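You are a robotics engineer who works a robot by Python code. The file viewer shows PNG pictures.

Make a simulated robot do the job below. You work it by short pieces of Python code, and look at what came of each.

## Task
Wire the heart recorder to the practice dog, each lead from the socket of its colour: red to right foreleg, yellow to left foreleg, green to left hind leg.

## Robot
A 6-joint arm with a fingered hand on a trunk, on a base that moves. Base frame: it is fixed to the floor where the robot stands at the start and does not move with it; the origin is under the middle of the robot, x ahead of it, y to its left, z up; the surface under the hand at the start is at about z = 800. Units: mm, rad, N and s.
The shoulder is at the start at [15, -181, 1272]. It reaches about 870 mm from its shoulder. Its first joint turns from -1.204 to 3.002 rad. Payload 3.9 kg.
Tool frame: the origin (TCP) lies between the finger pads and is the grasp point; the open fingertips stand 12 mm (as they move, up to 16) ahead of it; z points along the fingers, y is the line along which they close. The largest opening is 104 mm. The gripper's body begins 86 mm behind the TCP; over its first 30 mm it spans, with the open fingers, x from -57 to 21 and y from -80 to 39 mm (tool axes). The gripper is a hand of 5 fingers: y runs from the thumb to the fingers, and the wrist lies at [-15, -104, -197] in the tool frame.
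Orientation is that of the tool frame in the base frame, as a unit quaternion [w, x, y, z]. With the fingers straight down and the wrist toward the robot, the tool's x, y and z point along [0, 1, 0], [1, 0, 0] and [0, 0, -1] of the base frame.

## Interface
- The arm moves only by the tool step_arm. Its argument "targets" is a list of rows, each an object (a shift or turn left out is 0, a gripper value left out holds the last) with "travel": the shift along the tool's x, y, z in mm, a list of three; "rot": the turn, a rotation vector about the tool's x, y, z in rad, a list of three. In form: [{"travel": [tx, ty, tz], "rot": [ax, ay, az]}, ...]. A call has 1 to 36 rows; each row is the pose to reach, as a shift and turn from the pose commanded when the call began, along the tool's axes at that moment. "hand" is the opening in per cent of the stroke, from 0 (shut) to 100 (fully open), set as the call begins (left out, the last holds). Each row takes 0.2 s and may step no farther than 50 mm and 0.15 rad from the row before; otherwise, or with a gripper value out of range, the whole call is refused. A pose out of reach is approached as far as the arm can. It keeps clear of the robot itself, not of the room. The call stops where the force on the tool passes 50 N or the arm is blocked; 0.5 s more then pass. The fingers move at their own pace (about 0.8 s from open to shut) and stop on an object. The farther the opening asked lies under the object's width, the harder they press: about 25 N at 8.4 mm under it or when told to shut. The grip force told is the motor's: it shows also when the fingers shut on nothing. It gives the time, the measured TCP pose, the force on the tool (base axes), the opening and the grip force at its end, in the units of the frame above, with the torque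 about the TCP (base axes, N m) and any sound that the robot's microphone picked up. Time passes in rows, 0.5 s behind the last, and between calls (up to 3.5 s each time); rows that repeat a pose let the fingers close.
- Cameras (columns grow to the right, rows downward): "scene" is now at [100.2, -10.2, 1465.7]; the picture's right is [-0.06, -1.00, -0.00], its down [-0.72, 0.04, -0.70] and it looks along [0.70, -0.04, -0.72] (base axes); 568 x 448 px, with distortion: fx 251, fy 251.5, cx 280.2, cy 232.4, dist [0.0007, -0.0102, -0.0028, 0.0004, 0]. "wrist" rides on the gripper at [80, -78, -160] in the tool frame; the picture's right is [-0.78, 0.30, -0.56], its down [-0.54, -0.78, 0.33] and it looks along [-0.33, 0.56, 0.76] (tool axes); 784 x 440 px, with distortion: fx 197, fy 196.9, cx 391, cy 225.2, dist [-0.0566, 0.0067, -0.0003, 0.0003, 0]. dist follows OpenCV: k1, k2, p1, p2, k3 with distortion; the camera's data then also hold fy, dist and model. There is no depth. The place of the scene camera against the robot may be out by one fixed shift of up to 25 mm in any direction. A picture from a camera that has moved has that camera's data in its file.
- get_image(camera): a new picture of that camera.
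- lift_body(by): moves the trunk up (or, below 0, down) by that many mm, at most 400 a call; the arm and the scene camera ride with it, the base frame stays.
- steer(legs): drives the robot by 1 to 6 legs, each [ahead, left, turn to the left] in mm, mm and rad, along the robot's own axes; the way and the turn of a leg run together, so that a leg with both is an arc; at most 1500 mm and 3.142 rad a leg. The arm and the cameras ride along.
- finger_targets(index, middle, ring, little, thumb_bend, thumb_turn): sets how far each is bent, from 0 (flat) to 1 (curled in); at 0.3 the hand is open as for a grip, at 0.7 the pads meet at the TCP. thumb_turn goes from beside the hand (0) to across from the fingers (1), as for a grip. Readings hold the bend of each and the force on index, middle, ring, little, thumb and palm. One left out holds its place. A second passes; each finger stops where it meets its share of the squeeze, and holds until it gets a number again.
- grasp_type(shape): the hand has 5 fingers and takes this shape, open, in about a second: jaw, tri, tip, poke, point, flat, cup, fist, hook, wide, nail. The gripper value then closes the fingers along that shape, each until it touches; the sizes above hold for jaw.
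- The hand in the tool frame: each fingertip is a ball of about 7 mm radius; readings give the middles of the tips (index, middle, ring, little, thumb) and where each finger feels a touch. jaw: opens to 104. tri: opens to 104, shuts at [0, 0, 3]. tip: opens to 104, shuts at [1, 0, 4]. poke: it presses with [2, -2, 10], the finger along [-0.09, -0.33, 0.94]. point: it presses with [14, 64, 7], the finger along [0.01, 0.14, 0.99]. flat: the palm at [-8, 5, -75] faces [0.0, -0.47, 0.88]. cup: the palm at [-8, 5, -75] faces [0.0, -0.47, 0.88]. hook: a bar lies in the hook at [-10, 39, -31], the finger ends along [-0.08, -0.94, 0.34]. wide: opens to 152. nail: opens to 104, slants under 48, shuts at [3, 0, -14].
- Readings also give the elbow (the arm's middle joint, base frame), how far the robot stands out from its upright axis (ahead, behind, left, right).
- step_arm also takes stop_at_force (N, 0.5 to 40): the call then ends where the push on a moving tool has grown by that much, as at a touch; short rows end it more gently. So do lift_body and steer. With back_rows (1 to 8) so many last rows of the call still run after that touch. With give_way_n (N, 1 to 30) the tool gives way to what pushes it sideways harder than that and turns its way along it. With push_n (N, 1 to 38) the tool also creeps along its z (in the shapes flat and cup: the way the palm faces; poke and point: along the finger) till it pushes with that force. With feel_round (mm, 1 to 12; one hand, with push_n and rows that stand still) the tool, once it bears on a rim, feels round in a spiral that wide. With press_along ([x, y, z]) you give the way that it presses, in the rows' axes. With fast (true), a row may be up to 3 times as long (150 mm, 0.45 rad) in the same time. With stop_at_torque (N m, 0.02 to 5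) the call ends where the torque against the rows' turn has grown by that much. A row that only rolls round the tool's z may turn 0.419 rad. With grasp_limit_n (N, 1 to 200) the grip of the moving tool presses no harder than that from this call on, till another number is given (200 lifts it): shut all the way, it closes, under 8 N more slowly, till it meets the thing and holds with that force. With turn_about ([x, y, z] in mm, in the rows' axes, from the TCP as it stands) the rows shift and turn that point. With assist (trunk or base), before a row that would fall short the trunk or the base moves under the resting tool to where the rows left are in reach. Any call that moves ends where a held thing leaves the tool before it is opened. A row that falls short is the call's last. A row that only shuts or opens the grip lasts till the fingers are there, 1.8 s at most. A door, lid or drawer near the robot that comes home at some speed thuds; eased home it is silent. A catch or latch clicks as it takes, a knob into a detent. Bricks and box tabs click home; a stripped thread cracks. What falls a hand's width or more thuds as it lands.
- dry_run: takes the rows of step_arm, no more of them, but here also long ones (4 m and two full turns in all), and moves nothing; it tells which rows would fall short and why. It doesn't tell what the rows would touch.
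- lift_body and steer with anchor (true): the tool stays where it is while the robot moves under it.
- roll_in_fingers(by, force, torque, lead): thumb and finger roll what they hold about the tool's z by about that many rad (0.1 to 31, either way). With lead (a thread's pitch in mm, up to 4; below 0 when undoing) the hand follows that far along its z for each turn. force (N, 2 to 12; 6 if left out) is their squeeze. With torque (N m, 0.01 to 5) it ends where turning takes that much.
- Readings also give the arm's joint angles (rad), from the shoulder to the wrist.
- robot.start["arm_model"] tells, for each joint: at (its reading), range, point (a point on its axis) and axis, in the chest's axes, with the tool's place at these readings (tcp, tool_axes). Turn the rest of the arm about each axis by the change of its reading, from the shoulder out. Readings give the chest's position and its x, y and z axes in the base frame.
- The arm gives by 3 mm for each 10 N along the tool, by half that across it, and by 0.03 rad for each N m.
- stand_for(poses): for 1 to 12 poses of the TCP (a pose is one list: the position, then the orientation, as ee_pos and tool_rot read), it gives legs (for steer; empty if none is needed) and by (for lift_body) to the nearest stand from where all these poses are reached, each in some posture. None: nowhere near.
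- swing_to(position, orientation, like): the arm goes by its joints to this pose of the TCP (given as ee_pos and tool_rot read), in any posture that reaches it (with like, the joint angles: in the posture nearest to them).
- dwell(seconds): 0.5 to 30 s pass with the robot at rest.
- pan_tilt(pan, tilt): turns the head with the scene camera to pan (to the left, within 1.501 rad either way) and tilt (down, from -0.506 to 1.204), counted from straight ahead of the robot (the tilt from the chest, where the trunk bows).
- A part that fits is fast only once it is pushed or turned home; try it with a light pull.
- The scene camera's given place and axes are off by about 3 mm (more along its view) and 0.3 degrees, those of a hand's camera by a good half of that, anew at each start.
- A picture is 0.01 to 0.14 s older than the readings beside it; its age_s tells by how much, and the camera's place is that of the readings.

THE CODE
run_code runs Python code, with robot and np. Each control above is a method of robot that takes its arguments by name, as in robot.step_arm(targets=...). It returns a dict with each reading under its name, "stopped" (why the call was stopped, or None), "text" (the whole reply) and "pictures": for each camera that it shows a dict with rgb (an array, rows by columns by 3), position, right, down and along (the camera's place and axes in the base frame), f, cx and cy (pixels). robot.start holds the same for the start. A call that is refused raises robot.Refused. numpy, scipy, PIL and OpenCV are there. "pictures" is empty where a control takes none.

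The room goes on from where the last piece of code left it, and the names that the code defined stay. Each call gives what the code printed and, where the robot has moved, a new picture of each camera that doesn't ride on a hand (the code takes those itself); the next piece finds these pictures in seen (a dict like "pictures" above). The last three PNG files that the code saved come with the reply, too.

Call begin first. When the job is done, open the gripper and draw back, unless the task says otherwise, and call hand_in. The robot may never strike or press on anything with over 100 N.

Request:
begin()

```text
The code runs in /workdir/runs/start0.
t: 0.0
ee_pos: [582.9, -351.6, 938.0]
tool_rot: [0.0, 0.707, 0.707, 0.001]
force: [-0.6, -0.1, -0.5]
wrist_torque: [-0.02, 0.0, 0.05]
opening: 103.7
grasp_force: 0.1
shape: jaw
bend: [0.3, 0.3, 0.3, 0.3, 0.3, 0.97]
finger forces: [0.0, 0.1, 0.0, 0.0, 0.0, 0.0]
fingertips: [[6.3, 58.6, 3.7], [-11.1, 59.3, 3.5], [-28.1, 58.6, 0.2], [-43.3, 57.1, -18.8], [-0.6, -58.8, 1.5]]
joint angles: [0.55, 0.332, 0.0, 1.543, 0.332, -1.428, -0.01]
elbow: [200.7, -289.0, 1018.0]
trunk travel left (down, up): [-375.0, 82.0]
robot x, y, heading: [-1.5, -0.1, 0.002]
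stands out: [660.0, 284.0, 284.0, 414.0]
chest position: [-24.3, -3.8, 1271.3]
chest axes: [[0.9998, 0.0001, -0.0205], [0.0, 1.0, 0.0029], [0.0205, -0.0028, 0.9998]]
head pan, tilt: [-0.059, 0.778]
at 0 s; pictures: scene
```

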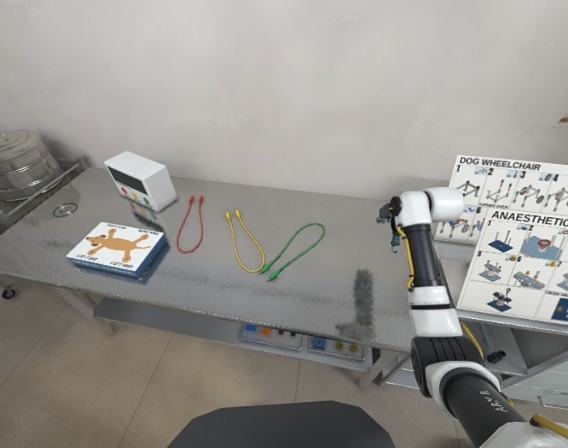

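```python
import numpy as np, cv2
from PIL import Image
print({k:v for k,v in robot.start.items() if k not in('pictures','text')})
p=robot.start['pictures']
print(p.keys())
for k,v in p.items():
    print(k,{a:b for a,b in v.items() if a!='rgb'})
im=Image.fromarray(p['scene']['rgb'])
im.crop((40,130,340,300)).resize((1500,850),Image.LANCZOS).save('a.png')
r=robot.get_image(camera='wrist')
print(r.keys())
w=r['pictures']['wrist']
print({a:b for a,b in w.items() if a!='rgb'})
Image.fromarray(w['rgb']).save('w.png')
```

```text
{'stopped': None, 't': 0.0, 'ee_pos': [582.9, -351.6, 938.0], 'tool_rot': [0.0, 0.707, 0.707, 0.001], 'force': [-0.6, -0.1, -0.5], 'wrist_torque': [-0.02, 0.0, 0.05], 'opening': 103.7, 'grasp_force': 0.1, 'shape': 'jaw', 'bend': [0.3, 0.3, 0.3, 0.3, 0.3, 0.97], 'finger forces': [0.0, 0.1, 0.0, 0.0, 0.0, 0.0], 'fingertips': [[6.3, 58.6, 3.7], [-11.1, 59.3, 3.5], [-28.1, 58.6, 0.2], [-43.3, 57.1, -18.8], [-0.6, -58.8, 1.5]], 'joint angles': [0.55, 0.332, 0.0, 1.543, 0.332, -1.428, -0.01], 'elbow': [200.7, -289.0, 1018.0], 'trunk travel left (down, up)': [-375.0, 82.0], 'robot x, y, heading': [-1.5, -0.1, 0.002], 'stands out': [660.0, 284.0, 284.0, 414.0], 'chest position': [-24.3, -3.8, 1271.3], 'chest axes': [[0.9998, 0.0001, -0.0205], [0.0, 1.0, 0.0029], [0.0205, -0.0028, 0.9998]], 'head pan, tilt': [-0.059, 0.778], 'arm_model': {'at': [0.54978, 0.33091, 0.0, 1.5427, 0.33074, -1.42838, -0.01082], 'range': [[-1.15192, 2.96706], [-0.40143, 2.56563], [0.0, 0.0], [0.03491, 2.51327], [-2.86234, 2.86234], [-2.00713, 2.00713], [-3.00197, 3.00197]], 'point': [[38.2, -108.0, 1.4], [38.2, -177.7, 1.6], [87.4, -210.2, -78.3], [227.6, -285.9, -249.1], [325.6, -296.4, -225.1], [503.5, -359.8, -122.0], [537.5, -360.0, -165.2]], 'axis': [[-0.0001, -1.0, 0.0028], [-0.852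, -0.0014, -0.5236], [0.0, 0.0, 0.0], [-0.1701, -0.945, 0.2795], [0.8656, -0.0078, 0.5008], [-0.008, -1.0, -0.0018], [0.6185, -0.0035, -0.7858]], 'slides': [False, False, False, False, False, False, False], 'tcp': [612.0, -345.7, -317.0], 'tool_axes': [[-0.0006, 1.0, -0.005], [0.9998, 0.0007, 0.0211], [0.0211, -0.0049, -0.9998]]}}
dict_keys(['scene', 'wrist'])
scene {'position': array([ 100.2,  -10.2, 1465.7]), 'right': array([-0.0596, -0.9982, -0.0016]), 'down': array([-0.7151,  0.0438, -0.6976]), 'along': array([ 0.6965, -0.0404, -0.7165]), 'f': 251.0, 'cx': 280.2, 'cy': 232.4, 'fy': 251.5, 'dist': array([ 0.0007, -0.0102, -0.0028,  0.0004,  0.    ]), 'model': 'radial', 'age_s': 0.044}
wrist {'position': array([ 505.2, -271.7, 1097.4]), 'right': array([ 0.296 , -0.7766,  0.5559]), 'down': array([-0.7768, -0.5345, -0.3329]), 'along': array([ 0.5557, -0.3333, -0.7616]), 'f': 197.0, 'cx': 391.0, 'cy': 225.2, 'fy': 196.9, 'dist': array([-0.0566,  0.0067, -0.0003,  0.0003,  0.    ]), 'model': 'radial', 'age_s': 0.042}
dict_keys(['stopped', 'text', 'taken', 'pictures'])
{'position': array([ 505.2, -271.7, 1097.4]), 'right': array([ 0.296 , -0.7766,  0.5559]), 'down': array([-0.7768, -0.5345, -0.3329]), 'along': array([ 0.5557, -0.3333, -0.7616]), 'f': 197.0, 'cx': 391.0, 'cy': 225.2, 'fy': 196.9, 'dist': array([-0.0566,  0.0067, -0.0003,  0.0003,  0.    ]), 'model': 'radial', 'age_s': 0.042}
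at 0 s; pictures: a.png, w.png
```

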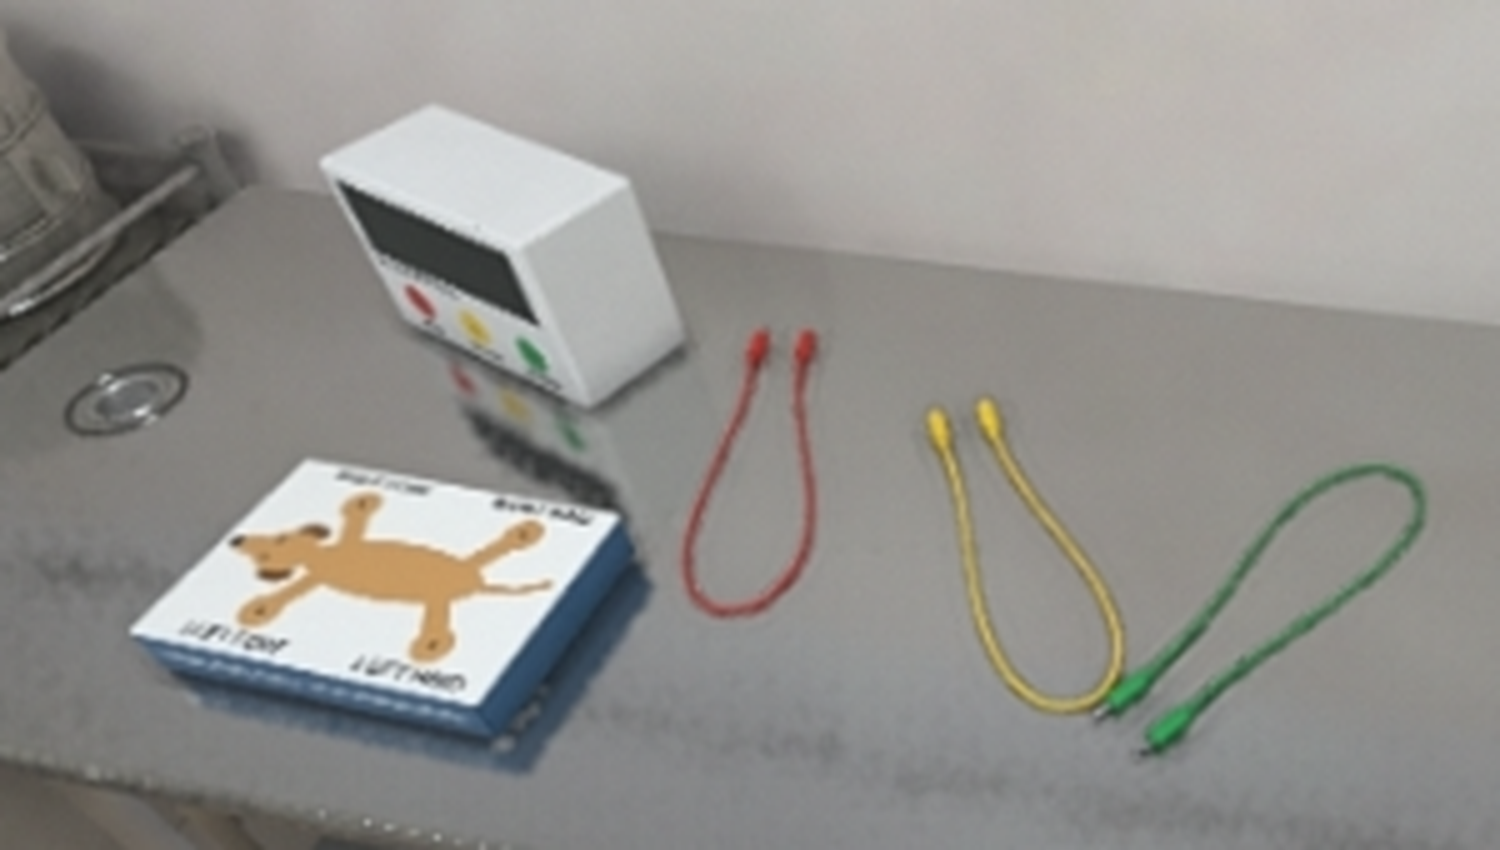

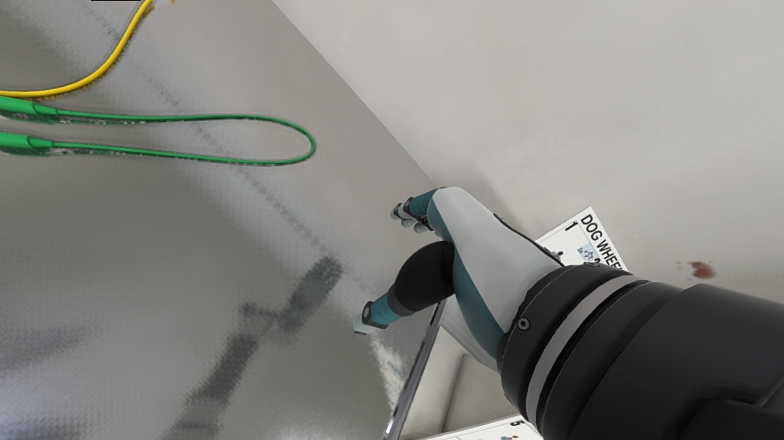

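```python
from scipy.spatial.transform import Rotation as Rot
np.set_printoptions(precision=3,suppress=True,linewidth=150)
def Kof(c): return np.array([[c['f'],0,c['cx']],[0,c.get('fy',c['f']),c['cy']],[0,0,1.]])
def Rc(c):
    M=np.array([c['right'],c['down'],c['along']]).T
    U,_,Vt=np.linalg.svd(M); return U@Vt
def ray(c,uv):
    p=cv2.undistortPointsIter(np.array([[uv]],float),Kof(c),np.array(c['dist'],float),None,None,(3,100,1e-9))[0,0]
    d=Rc(c)@np.array([p[0],p[1],1.]); return np.array(c['position'],float),d/np.linalg.norm(d)
def onz(c,uv,z):
    o,d=ray(c,uv); return o+d*(z-o[2])/d[2]
def proj(c,P):
    P=np.atleast_2d(np.array(P,float)); q=(P-c['position'])@Rc(c)
    return cv2.projectPoints(q,np.zeros(3),np.zeros(3),Kof(c),np.array(c['dist'],float))[0][:,0]
def tri(obs):
    A=np.zeros((3,3));b=np.zeros(3)
    rs=[ray(c,uv) for c,uv in obs]
    for o,d in rs:
        M=np.eye(3)-np.outer(d,d);A+=M;b+=M@o
    P=np.linalg.solve(A,b)
    return P,[round(float(np.linalg.norm(np.cross(P-o,d))),2) for o,d in rs]
def q2R(q): return Rot.from_quat([q[1],q[2],q[3],q[0]]).as_matrix()
def R2q(R):
    q=Rot.from_matrix(R).as_quat(); return [float(q[3]),float(q[0]),float(q[1]),float(q[2])]
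def crop(c,box,s,name,grid=None):
    im=Image.fromarray(c['rgb']).crop(box); im=im.resize((int(im.width*s),int(im.height*s)),Image.BICUBIC)
    if grid:
        a=np.array(im)
        for x in range(int(np.ceil(box[0]/grid))*grid,box[2],grid):
            X=int((x-box[0]+.5)*s); cv2.line(a,(X,0),(X,10),(255,0,255),1); cv2.putText(a,str(x),(X-12,24),0,0.4,(255,0,255),1)
        for y in range(int(np.ceil(box[1]/grid))*grid,box[3],grid):
            Y=int((y-box[1]+.5)*s); cv2.line(a,(0,Y),(10,Y),(255,0,255),1); cv2.putText(a,str(y),(12,Y+4),0,0.4,(255,0,255),1)
        im=Image.fromarray(a)
    im.save(name)
s0=robot.start['pictures']['scene']
f=lambda x,y:(40+x/5-.5,130+y/5-.5)
for n,(x,y,z) in dict(red1=(758,348,806),red2=(805,345,806),redloop=(735,612,802),y1=(937,425,806),y2=(988,415,806),yl=(1060,708,802),g1=(1128,690,806),g2=(1168,728,806),gl=(1400,470,802),
  recFR=(588,405,800),recBR=(686,335,800),recFL=(415,328,800),dogNR=(492,735,800),dogFR=(636,555,800),dogNL=(165,665,800),edge1=(0,770,800),edge2=(480,840,800),back1=(700,235,800),back2=(1500,325,800),RF=(362,503,830),RH=(523,535,830),LF=(260,610,830),LH=(431,645,830)).items():
    print(n,onz(s0,f(x,y),z))
print(robot.start['text'])
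```

```text
red1 [958.854 315.6   806.   ]
red2 [960.605 276.682 806.   ]
redloop [671.407 279.326 802.   ]
y1 [852.252 156.478 806.   ]
y2 [861.796 117.026 806.   ]
yl [578.002  54.734 802.   ]
g1 [586.645  10.727 806.   ]
g2 [555.694 -13.907 806.   ]
gl [ 783.362 -200.268  802.   ]
recFR [900.083 442.454 800.   ]
recBR [988.396 383.808 800.   ]
recFL [1012.122  621.294  800.   ]
dogNR [579.442 414.199 800.   ]
dogFR [731.057 361.906 800.   ]
dogNL [647.844 651.929 800.   ]
edge1 [568.667 715.062 800.   ]
edge2 [503.999 396.672 800.   ]
back1 [1142.501  405.16   800.   ]
back2 [ 959.445 -317.573  800.   ]
RF [764.813 554.209 830.   ]
RH [726.284 428.754 830.   ]
LF [666.666 581.838 830.   ]
LH [630.525 457.426 830.   ]
t: 0.0
ee_pos: [582.9, -351.6, 938.0]
tool_rot: [0.0, 0.707, 0.707, 0.001]
force: [-0.6, -0.1, -0.5]
wrist_torque: [-0.02, 0.0, 0.05]
opening: 103.7
grasp_force: 0.1
shape: jaw
bend: [0.3, 0.3, 0.3, 0.3, 0.3, 0.97]
finger forces: [0.0, 0.1, 0.0, 0.0, 0.0, 0.0]
fingertips: [[6.3, 58.6, 3.7], [-11.1, 59.3, 3.5], [-28.1, 58.6, 0.2], [-43.3, 57.1, -18.8], [-0.6, -58.8, 1.5]]
joint angles: [0.55, 0.332, 0.0, 1.543, 0.332, -1.428, -0.01]
elbow: [200.7, -289.0, 1018.0]
trunk travel left (down, up): [-375.0, 82.0]
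robot x, y, heading: [-1.5, -0.1, 0.002]
stands out: [660.0, 284.0, 284.0, 414.0]
chest position: [-24.3, -3.8, 1271.3]
chest axes: [[0.9998, 0.0001, -0.0205], [0.0, 1.0, 0.0029], [0.0205, -0.0028, 0.9998]]
head pan, tilt: [-0.059, 0.778]
at 0 s; pictures: none, as the robot has not moved
```

```python
ims=[]
for pan,tilt in [(1.3,0.9),(0.55,0.65),(0.3,1.2)]:
    r=robot.pan_tilt(pan=pan,tilt=tilt)
    c=robot.get_image(camera='scene')['pictures']['scene']
    ims.append(c)
for i,c in enumerate(ims): crop(c,(0,0,568,448),2,f's{i}.png',50)
print(r['text'])
```

```text
t: 4.8
ee_pos: [583.0, -351.6, 938.0]
tool_rot: [-0.001, 0.707, 0.707, 0.001]
force: [-0.9, 0.0, -0.2]
wrist_torque: [-0.01, -0.01, 0.02]
opening: 103.7
grasp_force: 0.0
shape: jaw
bend: [0.3, 0.3, 0.3, 0.3, 0.3, 0.97]
finger forces: [0.0, 0.0, 0.0, 0.0, 0.1, 0.0]
fingertips: [[6.3, 58.6, 3.7], [-11.1, 59.3, 3.5], [-28.1, 58.6, 0.2], [-43.3, 57.1, -18.8], [-0.6, -58.8, 1.5]]
joint angles: [0.552, 0.332, 0.0, 1.541, 0.332, -1.429, -0.01]
elbow: [202.1, -288.9, 1018.2]
trunk travel left (down, up): [-375.0, 82.0]
robot x, y, heading: [-1.5, -0.1, 0.002]
stands out: [660.0, 284.0, 284.0, 414.0]
chest position: [-24.3, -3.8, 1271.3]
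chest axes: [[0.9998, 0.0001, -0.0205], [0.0, 1.0, 0.0028], [0.0205, -0.0028, 0.9998]]
head pan, tilt: [0.302, 1.201]
at 5 s; pictures: scene, s0.png, s1.png, s2.png
```

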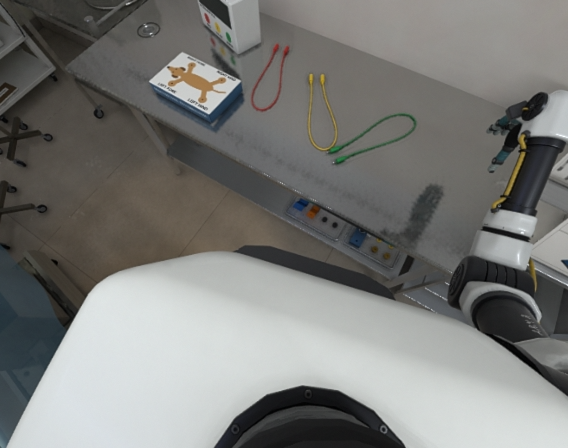

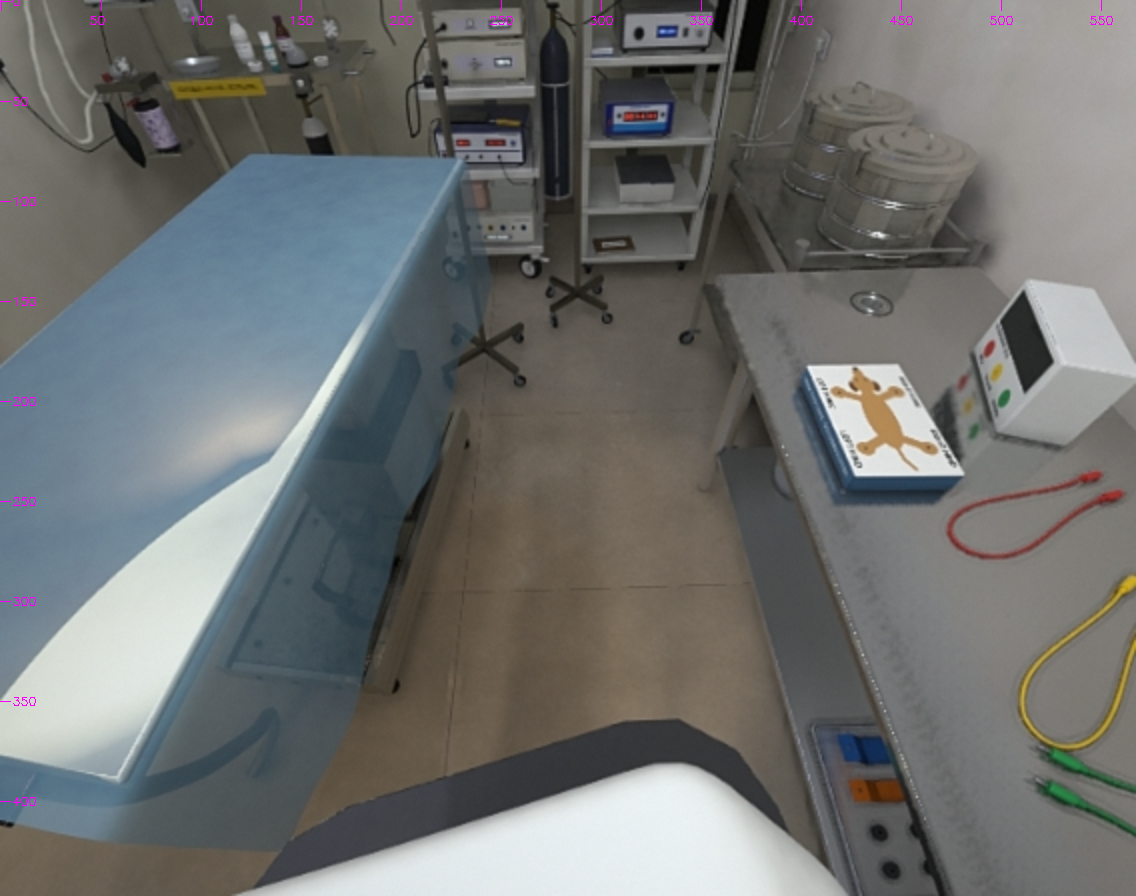

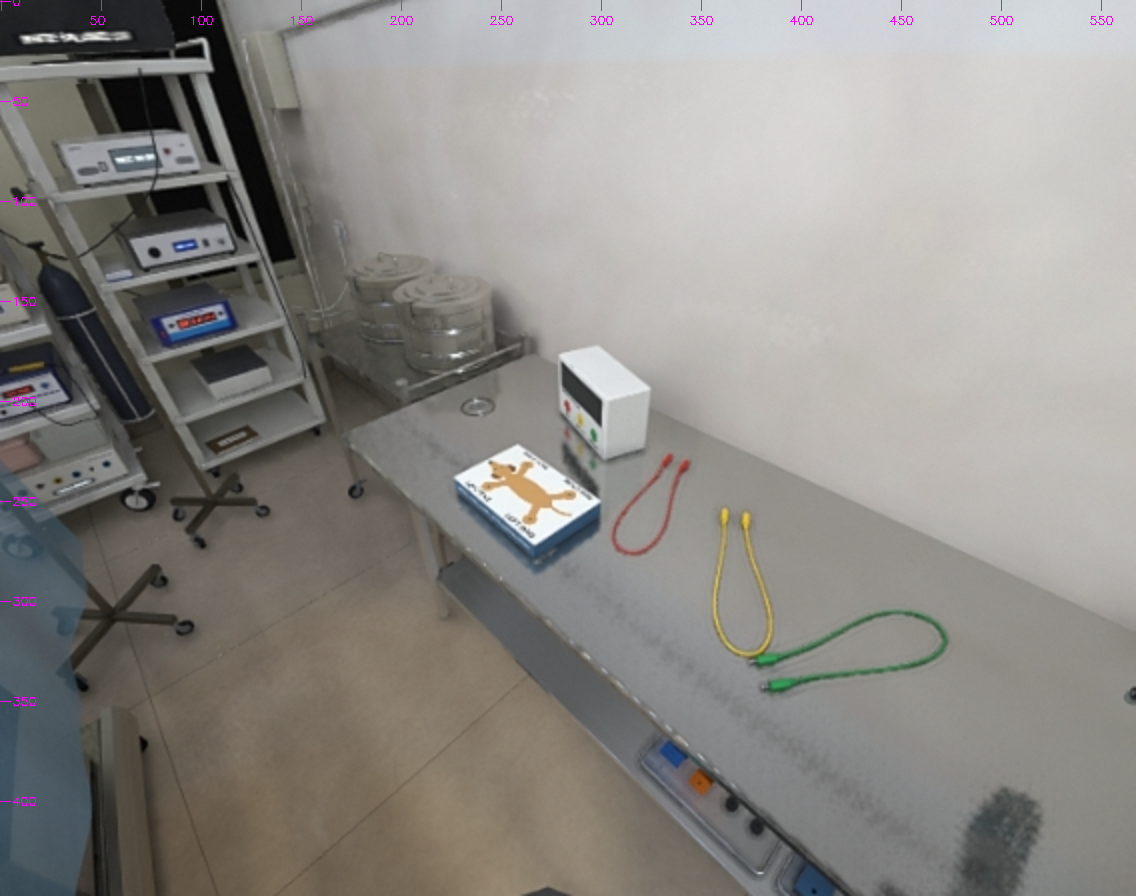

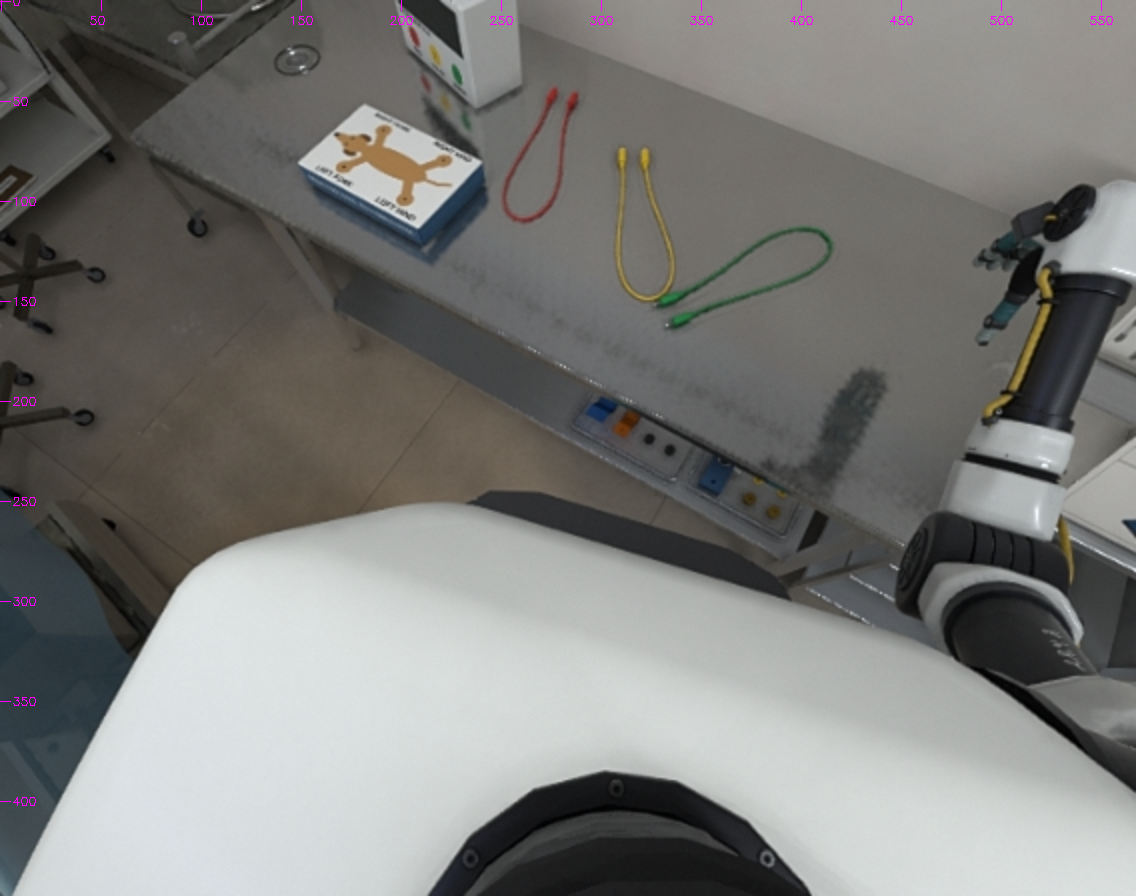

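```python
c=ims[0]
for n,(x,y) in dict(top_far=(462,160),top_near=(125,780),drape_near=(295,850),drape_far=(490,300),base_n=(398,692),base_f=(468,440),stand=(520,382),tabC=(712,283),tabN=(935,890),leg=(706,488)).items():
    print(n,[onz(c,(x/2,y/2),z).round() for z in (0,400,800,900)])
c=ims[2]
for n,(x,y) in dict(tabC=(133,137),tabM=(540,365),tabN=(895,540),leg=(358,348),b1=(540,30),b2=(1000,210)).items():
    print(n,[onz(c,(x/2,y/2),z).round() for z in (0,800)])
AM=robot.start['arm_model']
print(robot.stand_for(poses=[[950,540,840,0,.707,.707,0],[700,500,860,0,.707,.707,0]]))
```

```text
top_far [array([ 368., 4052.,    0.]), array([ 274., 2962.,  400.]), array([ 179., 1871.,  800.]), array([ 156., 1599.,  900.])]
top_near [array([-1030.,   527.,     0.]), array([-740.,  405.,  400.]), array([-450.,  284.,  800.]), array([-378.,  253.,  900.])]
drape_near [array([-599.,  268.,    0.]), array([-428.,  217.,  400.]), array([-256.,  167.,  800.]), array([-213.,  154.,  900.])]
drape_far [array([ 246., 2307.,    0.]), array([ 185., 1696.,  400.]), array([ 125., 1085.,  800.]), array([109., 933., 900.])]
base_n [array([-337.,  560.,    0.]), array([-238.,  429.,  400.]), array([-138.,  298.,  800.]), array([-113.,  265.,  900.])]
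base_f [array([  -6., 1418.,    0.]), array([   2., 1051.,  400.]), array([ 11., 685., 800.]), array([ 13., 593., 900.])]
stand [array([ 259., 1680.,    0.]), array([ 194., 1241.,  400.]), array([130., 803., 800.]), array([114., 693., 900.])]
tabC [array([1360., 2115.,    0.]), array([ 993., 1557.,  400.]), array([626., 999., 800.]), array([535., 859., 900.])]
tabN [array([ 778., -195.,    0.]), array([ 571., -118.,  400.]), array([364., -42., 800.]), array([312., -23., 900.])]
leg [array([770., 952.,   0.]), array([565., 714., 400.]), array([361., 475., 800.]), array([310., 415., 900.])]
tabC [array([1397., 2269.,    0.]), array([ 651., 1009.,  800.])]
tabM [array([870., 349.,   0.]), array([419., 162., 800.])]
tabN [array([ 619., -803.,    0.]), array([ 308., -346.,  800.])]
leg [array([754., 949.,  -0.]), array([367., 427., 800.])]
b1 [array([2487.,  877.,    0.]), array([1132.,  395.,  800.])]
b2 [array([ 1993., -1081.,     0.]), array([ 914., -469.,  800.])]
{'stopped': None, 'text': 'legs: [[300.0, 600.0, 0.0], [0.0, 0.0, 0.262]]\nby: -100.0', 'legs': [[300.0, 600.0, 0.0], [0.0, 0.0, 0.262]], 'by': -100.0, 'pictures': {}}
at 5 s; pictures: scene
```

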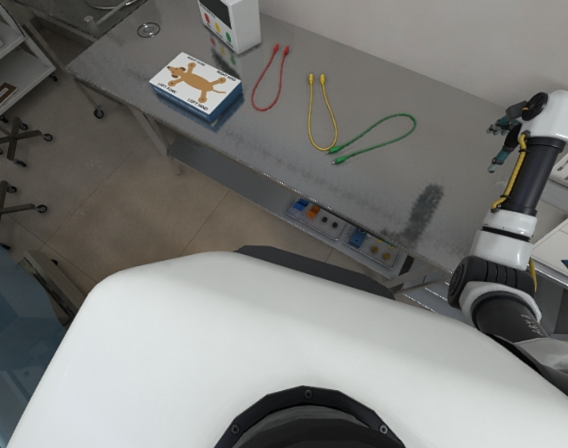

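```python
import time
last={}
def upd(r):
    global last
    if 'ee_pos' in r: last=r
    return r
def brief(r=None):
    r=r or last
    R=q2R(r['tool_rot'])
    print('t',r['t'],'stop:',r['stopped'],'pos',r['ee_pos'],'x',R[:,0],'z',R[:,2],'F',r['force'],'T',r['wrist_torque'],'open',r['opening'],'gf',r['grasp_force'],'ff',r['finger forces'],'q',r['joint angles'])
    ex=[l for l in r['text'].split('\n') if l.split(':')[0] not in ('t','ee_pos','tool_rot','force','wrist_torque','opening','grasp_force','shape','bend','finger forces','fingertips','joint angles','elbow','trunk travel left (down, up)','robot x, y, heading','stands out','chest position','chest axes','head pan, tilt')]
    if ex: print('   ',ex)
def wr(): return robot.get_image(camera='wrist')['pictures']['wrist']
def sc(): return robot.get_image(camera='scene')['pictures']['scene']
upd(robot.pan_tilt(pan=-0.55,tilt=0.75))
tiles=[]
for sh in ['tip','nail','tri']:
    upd(robot.grasp_type(shape=sh))
    for h in [100,40,15]:
        r=upd(robot.step_arm(targets=[{}]*4,hand=h))
        print(sh,h,r['opening'],r['bend'],r['fingertips'])
    w=wr(); tiles.append(w['rgb'][150:400,300:600])
Image.fromarray(np.hstack(tiles)).resize((1800,500),Image.BICUBIC).save('a.png')
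brief()
```

```text
tip 100 97.8 [0.31, 0.93, 0.95, 0.96, 0.3, 0.97] [[0.3, 57.2, 1.2], [-9.3, -3.7, -46.9], [-24.5, -7.0, -54.9], [-35.8, -8.8, -62.3], [1.2, -59.6, 2.6]]
tip 40 40.7 [0.53, 0.93, 0.95, 0.96, 0.55, 1.0] [[-0.4, 28.4, 4.1], [-8.8, -4.0, -46.9], [-24.6, -6.9, -54.9], [-35.4, -8.9, -62.6], [0.1, -29.5, 2.8]]
tip 15 13.5 [0.63, 0.93, 0.95, 0.96, 0.65, 1.0] [[0.2, 14.2, 4.2], [-8.8, -4.0, -46.9], [-24.6, -6.9, -54.9], [-35.4, -8.9, -62.6], [0.8, -16.7, 3.8]]
nail 100 92.8 [0.31, 0.93, 0.95, 0.96, 0.33, 0.97] [[0.1, 58.3, 1.6], [-8.8, -4.0, -46.9], [-24.6, -6.9, -54.9], [-35.4, -8.9, -62.6], [-0.3, -60.2, 1.9]]
nail 40 41.9 [0.63, 0.93, 0.95, 0.96, 0.42, 1.0] [[1.1, 27.5, -14.2], [-8.8, -4.0, -46.9], [-24.6, -6.9, -54.9], [-35.4, -8.9, -62.6], [1.1, -29.0, -14.9]]
nail 15 15.9 [0.73, 0.93, 0.95, 0.96, 0.5, 1.0] [[2.7, 15.1, -14.5], [-8.8, -4.0, -46.9], [-24.6, -6.9, -54.9], [-35.4, -8.9, -62.6], [2.8, -16.2, -15.3]]
tri 100 97.1 [0.31, 0.3, 0.95, 0.96, 0.34, 0.97] [[7.8, 55.6, 4.8], [-7.5, 59.1, 4.1], [-24.6, -6.9, -54.9], [-35.4, -8.9, -62.6], [0.8, -59.2, 2.2]]
tri 40 41.3 [0.54, 0.54, 0.95, 0.96, 0.54, 1.0] [[8.8, 27.8, 4.0], [-8.2, 28.3, 4.4], [-24.6, -6.9, -54.9], [-36.6, -8.2, -61.1], [-0.9, -28.1, 3.3]]
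tri 15 14.3 [0.64, 0.64, 0.95, 0.96, 0.65, 1.0] [[9.3, 15.4, 4.3], [-8.2, 14.7, 4.0], [-24.6, -6.9, -54.9], [-36.6, -8.6, -62.1], [-0.4, -16.4, 3.7]]
t 24.5 stop: None pos [583.1, -350.6, 939.0] x [0.    1.    0.003] z [ 0.     0.003 -1.   ] F [0.4, -0.4, 0.6] T [-0.02, -0.01, -0.01] open 14.3 gf 0.0 ff [0.0, 0.1, 0.0, 0.0, 0.0, 0.0] q [0.548, 0.33, 0.0, 1.552, 0.332, -1.436, -0.007]
    ['mean force: [0.12, 0.14, 0.09]', "joints allow a turn about the tool's z of: [2.094, -1.396]"]
at 25 s; pictures: scene, a.png
```

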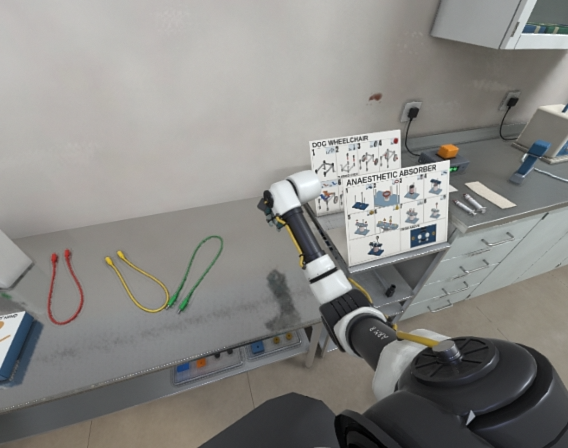

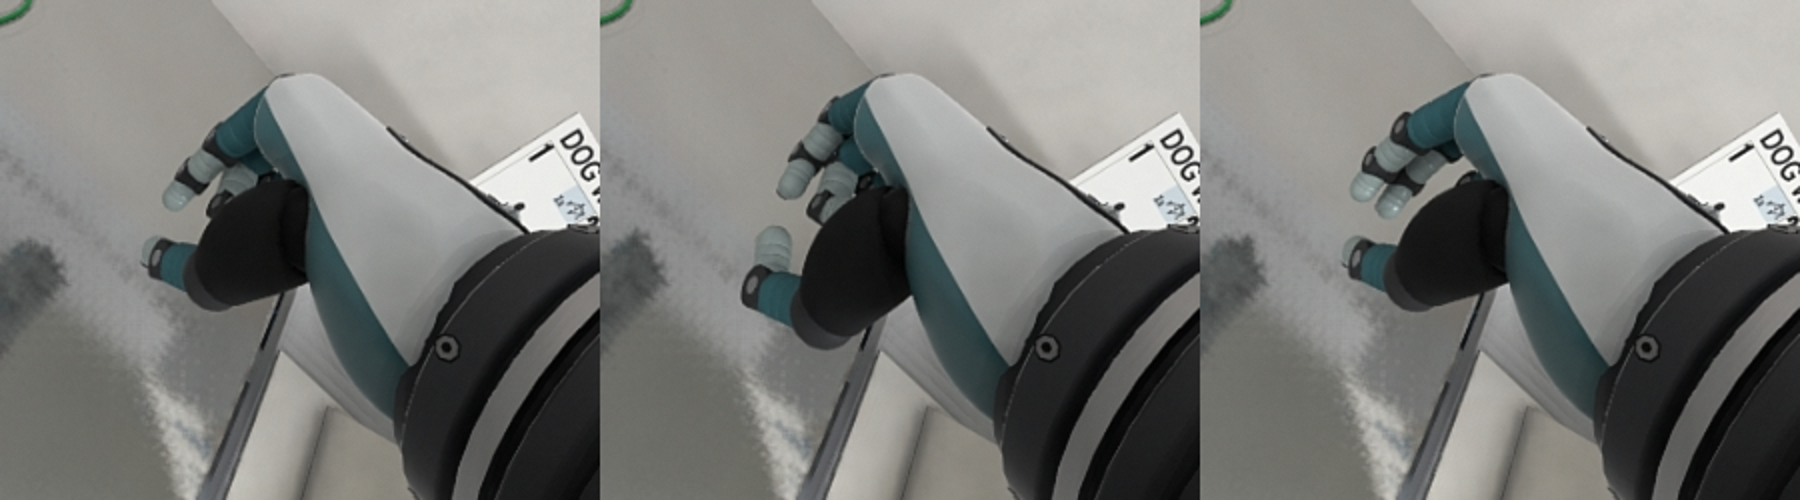

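```python
from scipy.optimize import least_squares
JI=[0,1,3,4,5,6]
q0=np.array(AM['at']);PT=np.array(AM['point']);AX=np.array(AM['axis']);RNG=np.array(AM['range'])
T0=np.array(AM['tcp']);R0=np.array(AM['tool_axes']).T
def rv(a,t):
    a=a/np.linalg.norm(a);K=np.array([[0,-a[2],a[1]],[a[2],0,-a[0]],[-a[1],a[0],0]]);return np.eye(3)+np.sin(t)*K+(1-np.cos(t))*K@K
def fk(q,pts=False):
    R=np.eye(3);t=np.zeros(3);P=[]
    for j in JI:
        P.append(R@PT[j]+t)
        Rj=rv(AX[j],q[j]-q0[j]);tj=PT[j]-Rj@PT[j]
        t=R@tj+t;R=R@Rj
    if pts: return R@T0+t,R@R0,np.array(P)
    return R@T0+t,R@R0
def chest(r=None):
    r=r or last
    return np.array(r['chest position']),np.array(r['chest axes']).T
def pose(r=None):
    r=r or last
    return np.array(r['ee_pos'],float),q2R(r['tool_rot'])
def ik(P,R,ch,qi):
    Pc=ch[1].T@(P-ch[0]);Rcc=ch[1].T@R
    def res(x):
        q=np.zeros(7);q[JI]=x;p,r=fk(q)
        return np.r_[(p-Pc)/200,Rot.from_matrix(r@Rcc.T).as_rotvec()]
    lo,hi=RNG[JI,0],RNG[JI,1]
    s=least_squares(res,np.clip(np.array(qi)[JI],lo+1e-3,hi-1e-3),bounds=(lo,hi),max_nfev=60)
    q=np.zeros(7);q[JI]=s.x
    return q,np.linalg.norm(s.fun)
p,R=fk(last['joint angles']);ch=chest();print(ch[0]+ch[1]@p,last['ee_pos'])
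def rows_to(P,R,P0=None,Rs=None,step=30,rstep=0.1,hold=0):
    if P0 is None: P0,Rs=pose()
    d=Rs.T@(np.array(P,float)-P0);w=Rot.from_matrix(Rs.T@R).as_rotvec()
    n=int(max(1,np.ceil(np.linalg.norm(d)/step),np.ceil(np.linalg.norm(w)/rstep)))
    rows=[{'travel':(d*i/n).tolist(),'rot':(w*i/n).tolist()} for i in range(1,n+1)]
    return rows+[rows[-1]]*hold
def goto(P,R=None,step=30,rstep=0.1,hold=0,fix=0,quiet=False,**kw):
    if R is None: R=pose()[1]
    P=np.array(P,float)
    while True:
        rows=rows_to(P,R,step=step,rstep=rstep,hold=hold)
        if len(rows)<=36: break
        r=upd(robot.step_arm(targets=rows[:30],**kw))
        if r['stopped']: brief(); return r
    r=upd(robot.step_arm(targets=rows,**kw))
    for i in range(fix):
        if r['stopped']: break
        p,Rm=pose()
        if np.linalg.norm(p-P)<0.5 and Rot.from_matrix(Rm.T@R).magnitude()<0.006: break
        r=upd(robot.step_arm(targets=rows_to(P,R,hold=1)))
    if not quiet or r['stopped']: brief()
    return r
def rel(d,n=None,step=10,hold=0,quiet=False,**kw):
    d=pose()[1].T@np.array(d,float)
    n=n or int(max(1,np.ceil(np.linalg.norm(d)/step)))
    rows=[{'travel':(d*i/n).tolist()} for i in range(1,n+1)]
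    r=upd(robot.step_arm(targets=rows+[rows[-1]]*hold,**kw))
    if not quiet or r['stopped']: brief()
    return r
def Rz(a): return rv(np.array([0,0,1.]),np.radians(a))
def Ry(a): return rv(np.array([0,1.,0]),np.radians(a))
def Rx(a): return rv(np.array([1.,0,0]),np.radians(a))
RD=np.array([[0,1,0],[1,0,0],[0,0,-1.]])
upd(robot.grasp_type(shape='tip'))
goto([540,-300,1010],RD,hand=40)
upd(robot.pan_tilt(pan=0.3,tilt=0.9))
r=upd(robot.steer(legs=[[70,250,0]]));brief();print(r['robot x, y, heading'],r['stands out'])
w=wr();crop(w,(0,0,784,440),2,'w.png',50)
```

```text
[ 579.954 -346.789  942.32 ] [583.1, -350.6, 939.0]
t 26.8 stop: None pos [539.7, -299.1, 1010.2] x [-0.     1.     0.001] z [ 0.001  0.001 -1.   ] F [0.0, -1.4, 0.5] T [-0.01, -0.01, 0.01] open 43.4 gf 0.1 ff [0.0, 0.0, 0.1, 0.1, 0.0, 0.0] q [0.536, 0.26, 0.0, 1.869, 0.26, -1.73, 0.075]
    ["joints allow a turn about the tool's z of: [1.571, -1.396]"]
t 30.9 stop: None pos [607.1, -46.0, 1009.6] x [ 0.006  1.    -0.001] z [ 0.001 -0.001 -1.   ] F [0.3, -0.9, -0.1] T [0.04, 0.0, 0.05] open 42.5 gf 0.0 ff [0.0, 0.1, 0.1, 0.1, 0.0, 0.0] q [0.536, 0.26, 0.0, 1.873, 0.258, -1.731, 0.075]
[69.7, 254.0, -0.006] [590.0, 312.0, 290.0, 363.0]
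at 31 s; pictures: scene, w.png
```

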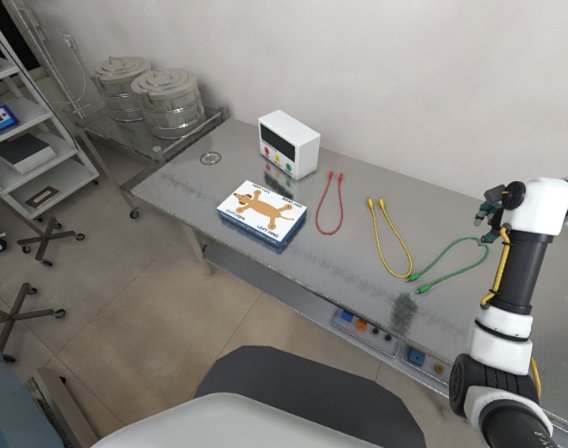

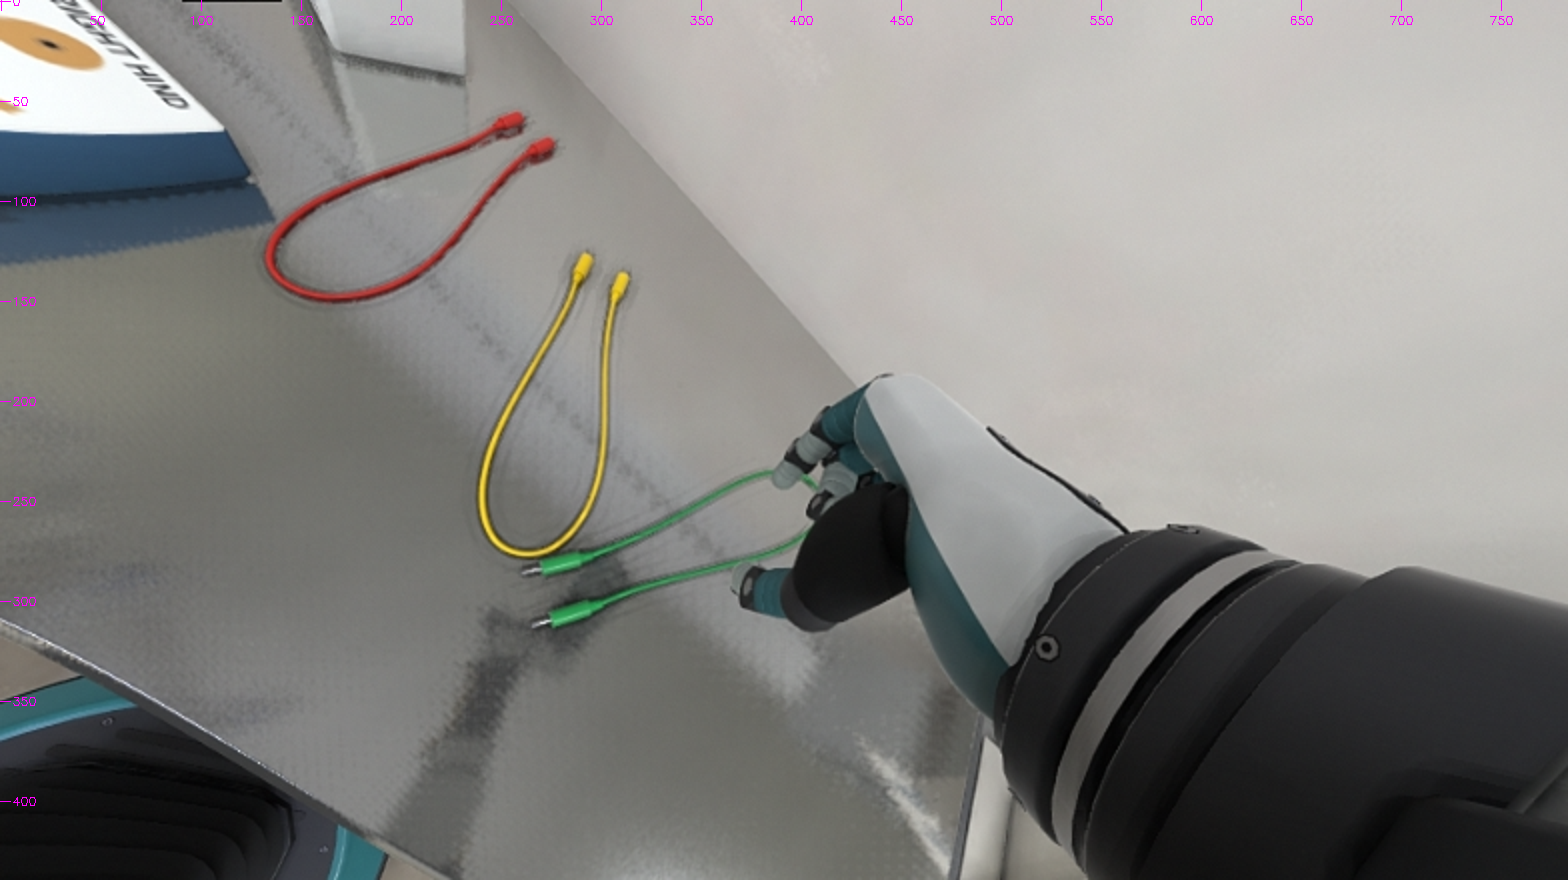

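```python
wA=w
goto([580,-20,845],RD)
wB=wr()
goto([600,-120,845],RD)
wC=wr()
for c,n in ((wB,'a.png'),(wC,'b.png')):
    u=proj(c,[570,0,806])[0].astype(int)
    crop(c,(u[0]-90,u[1]-60,u[0]+90,u[1]+60),7,n,10)
```

```text
t 32.5 stop: None pos [581.2, -20.9, 846.9] x [-0.004  1.     0.   ] z [-0.003 -0.    -1.   ] F [-0.9, -0.6, -0.2] T [0.0, 0.0, 0.03] open 42.5 gf 0.1 ff [0.1, 0.1, 0.1, 0.1, 0.0, 0.1] q [0.237, 0.148, 0.0, 1.742, 0.143, -1.314, 0.016]
    ["joints allow a turn about the tool's z of: [2.443, -2.269]"]
t 33.7 stop: None pos [598.3, -119.3, 843.5] x [0.003 1.    0.   ] z [ 0.003 -0.    -1.   ] F [-0.5, 0.0, -0.7] T [0.01, 0.0, 0.02] open 42.5 gf 0.1 ff [0.1, 0.0, 0.0, 0.0, 0.0, 0.0] q [0.291, 0.408, 0.0, 1.574, 0.405, -1.197, 0.0]
    ["joints allow a turn about the tool's z of: [2.443, -1.396]"]
at 34 s; pictures: scene, a.png, b.png
```

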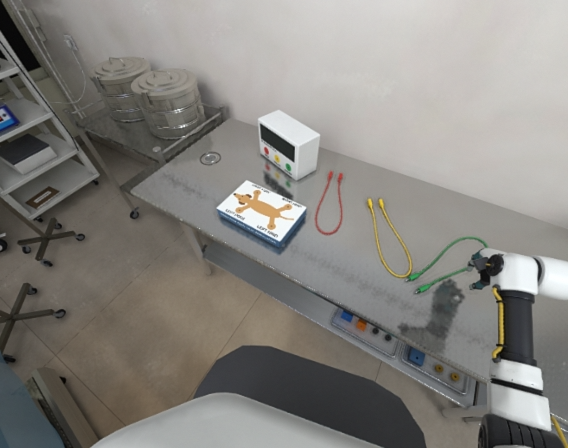

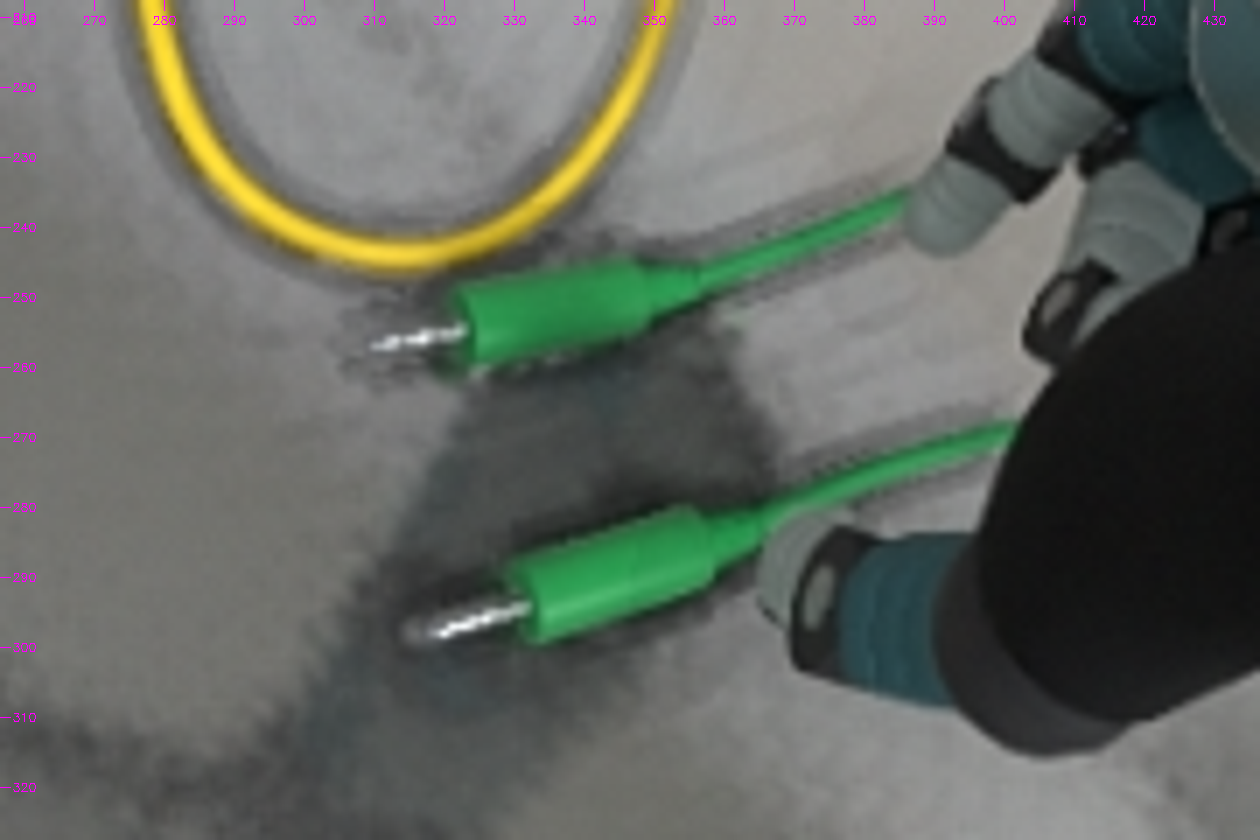

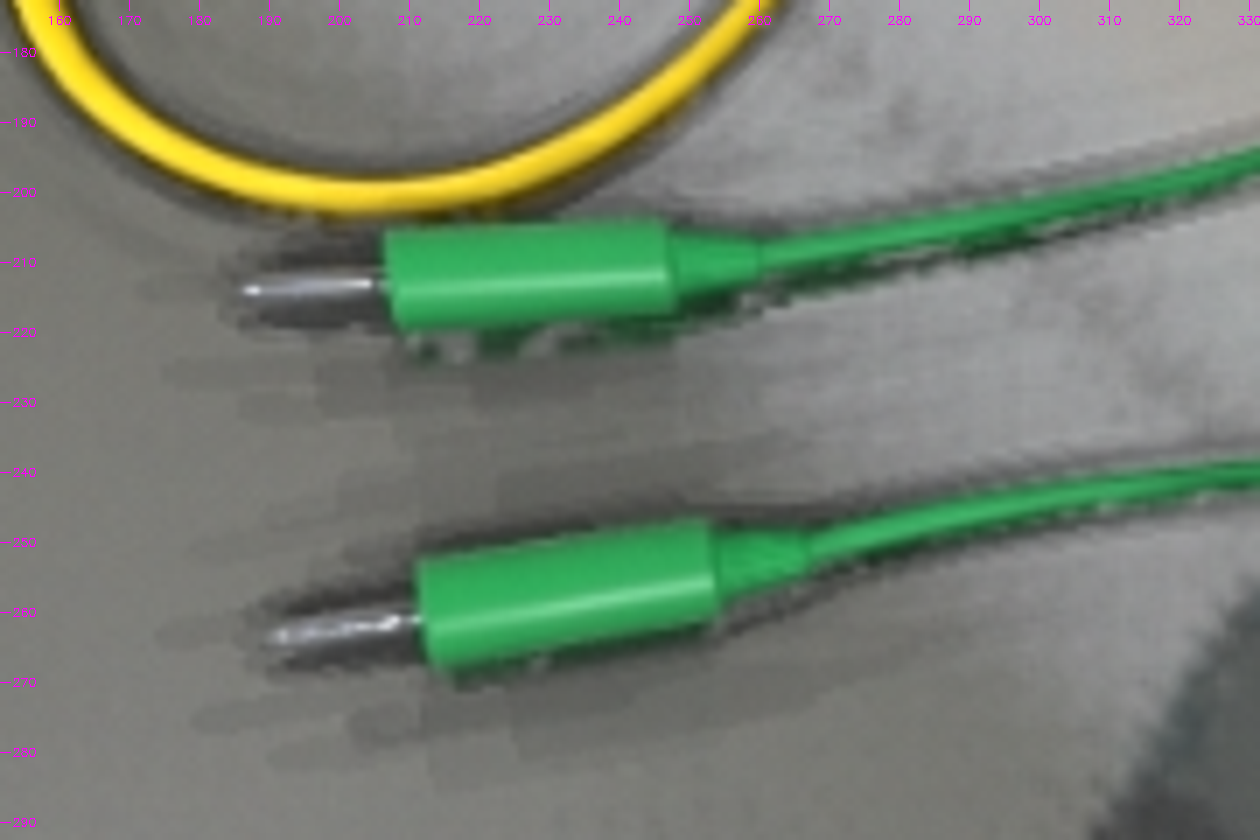

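```python
def cp(c,P,x,y,s=7,hw=90,hh=60):
    u=proj(c,P)[0].astype(int); return (u[0]-hw+x/s-.5,u[1]-hh+y/s-.5)
G=[570,0,806]
res={}
for n,(a,b) in dict(g1_tip=((358,350),(238,292)),g1_front=((464,329),(390,281)),g1_rear=((645,292),(670,264)),g1_rel=((703,280),(762,259)),
   g2_tip=((403,634),(266,638)),g2_front=((524,607),(424,617)),g2_rear=((703,543),(713,570)),g2_rel=((765,523),(812,553))).items():
    res[n],e=tri([(wB,cp(wB,G,*a)),(wC,cp(wC,G,*b))]);print(n,res[n],e)
for g in('g1','g2'):
    print([np.linalg.norm(res[g+'_'+a]-res[g+'_'+b]).round(1) for a,b in(('tip','front'),('front','rear'),('rear','rel'))])
z=res['g2_front'][2]
def wid(c,P,a,b):
    d=np.linalg.norm(P-c['position']);return d*np.arccos(ray(c,cp(c,G,*a))[1]@ray(c,cp(c,G,*b))[1])
print('dia',wid(wC,(res['g2_front']+res['g2_rear'])/2,(560,538),(574,646)),'pin',wid(wC,res['g2_tip'],(340,611),(344,648)),'cord',wid(wC,res['g2_rel'],(900,512),(906,543)))
goto([580,-30,1010],RD)
r=upd(robot.steer(legs=[[85,330,0]]));brief();print(r['robot x, y, heading'],r['stands out'])
w=wr();crop(w,(0,0,784,440),2,'w.png',50)
```

```text
g1_tip [561.544  41.231 804.617] [0.93, 0.93]
g1_front [570.364  30.185 807.182] [0.6, 0.6]
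g1_rear [588.783   8.841 808.188] [0.29, 0.29]
g1_rel [595.611   1.136 808.003] [0.21, 0.21]
g2_tip [531.606  16.178 799.869] [0.99, 0.99]
g2_front [540.131   4.022 806.107] [0.56, 0.56]
g2_rear [559.035 -16.992 806.051] [0.02, 0.02]
g2_rel [566.119 -25.097 806.436] [0.01, 0.01]
[np.float64(14.4), np.float64(28.2), np.float64(10.3)]
[np.float64(16.1), np.float64(28.3), np.float64(10.8)]
dia 12.63681012705582 pin 4.178860056038728 cord 4.0886449652811105
t 35.7 stop: None pos [581.4, -28.9, 1011.3] x [ 0.004  1.    -0.001] z [ 0.004 -0.001 -1.   ] F [0.4, -0.1, -0.8] T [-0.02, -0.04, 0.01] open 42.5 gf 0.0 ff [0.1, 0.0, 0.1, 0.1, 0.1, 0.0] q [0.476, 0.222, 0.0, 1.991, 0.22, -1.789, 0.089]
    ["joints allow a turn about the tool's z of: [1.396, -1.222]"]
t 38.4 stop: None pos [669.3, 299.1, 1012.1] x [ 0.01   1.    -0.003] z [ 0.003 -0.003 -1.   ] F [0.9, 0.2, -0.1] T [-0.07, -0.01, -0.01] open 42.5 gf 0.0 ff [0.1, 0.0, 0.0, 0.0, 0.0, 0.1] q [0.476, 0.22, 0.0, 1.99, 0.22, -1.789, 0.087]
[158.3, 585.9, -0.012] [565.0, 308.0, 284.0, 344.0]
at 38 s; pictures: scene, w.png
```

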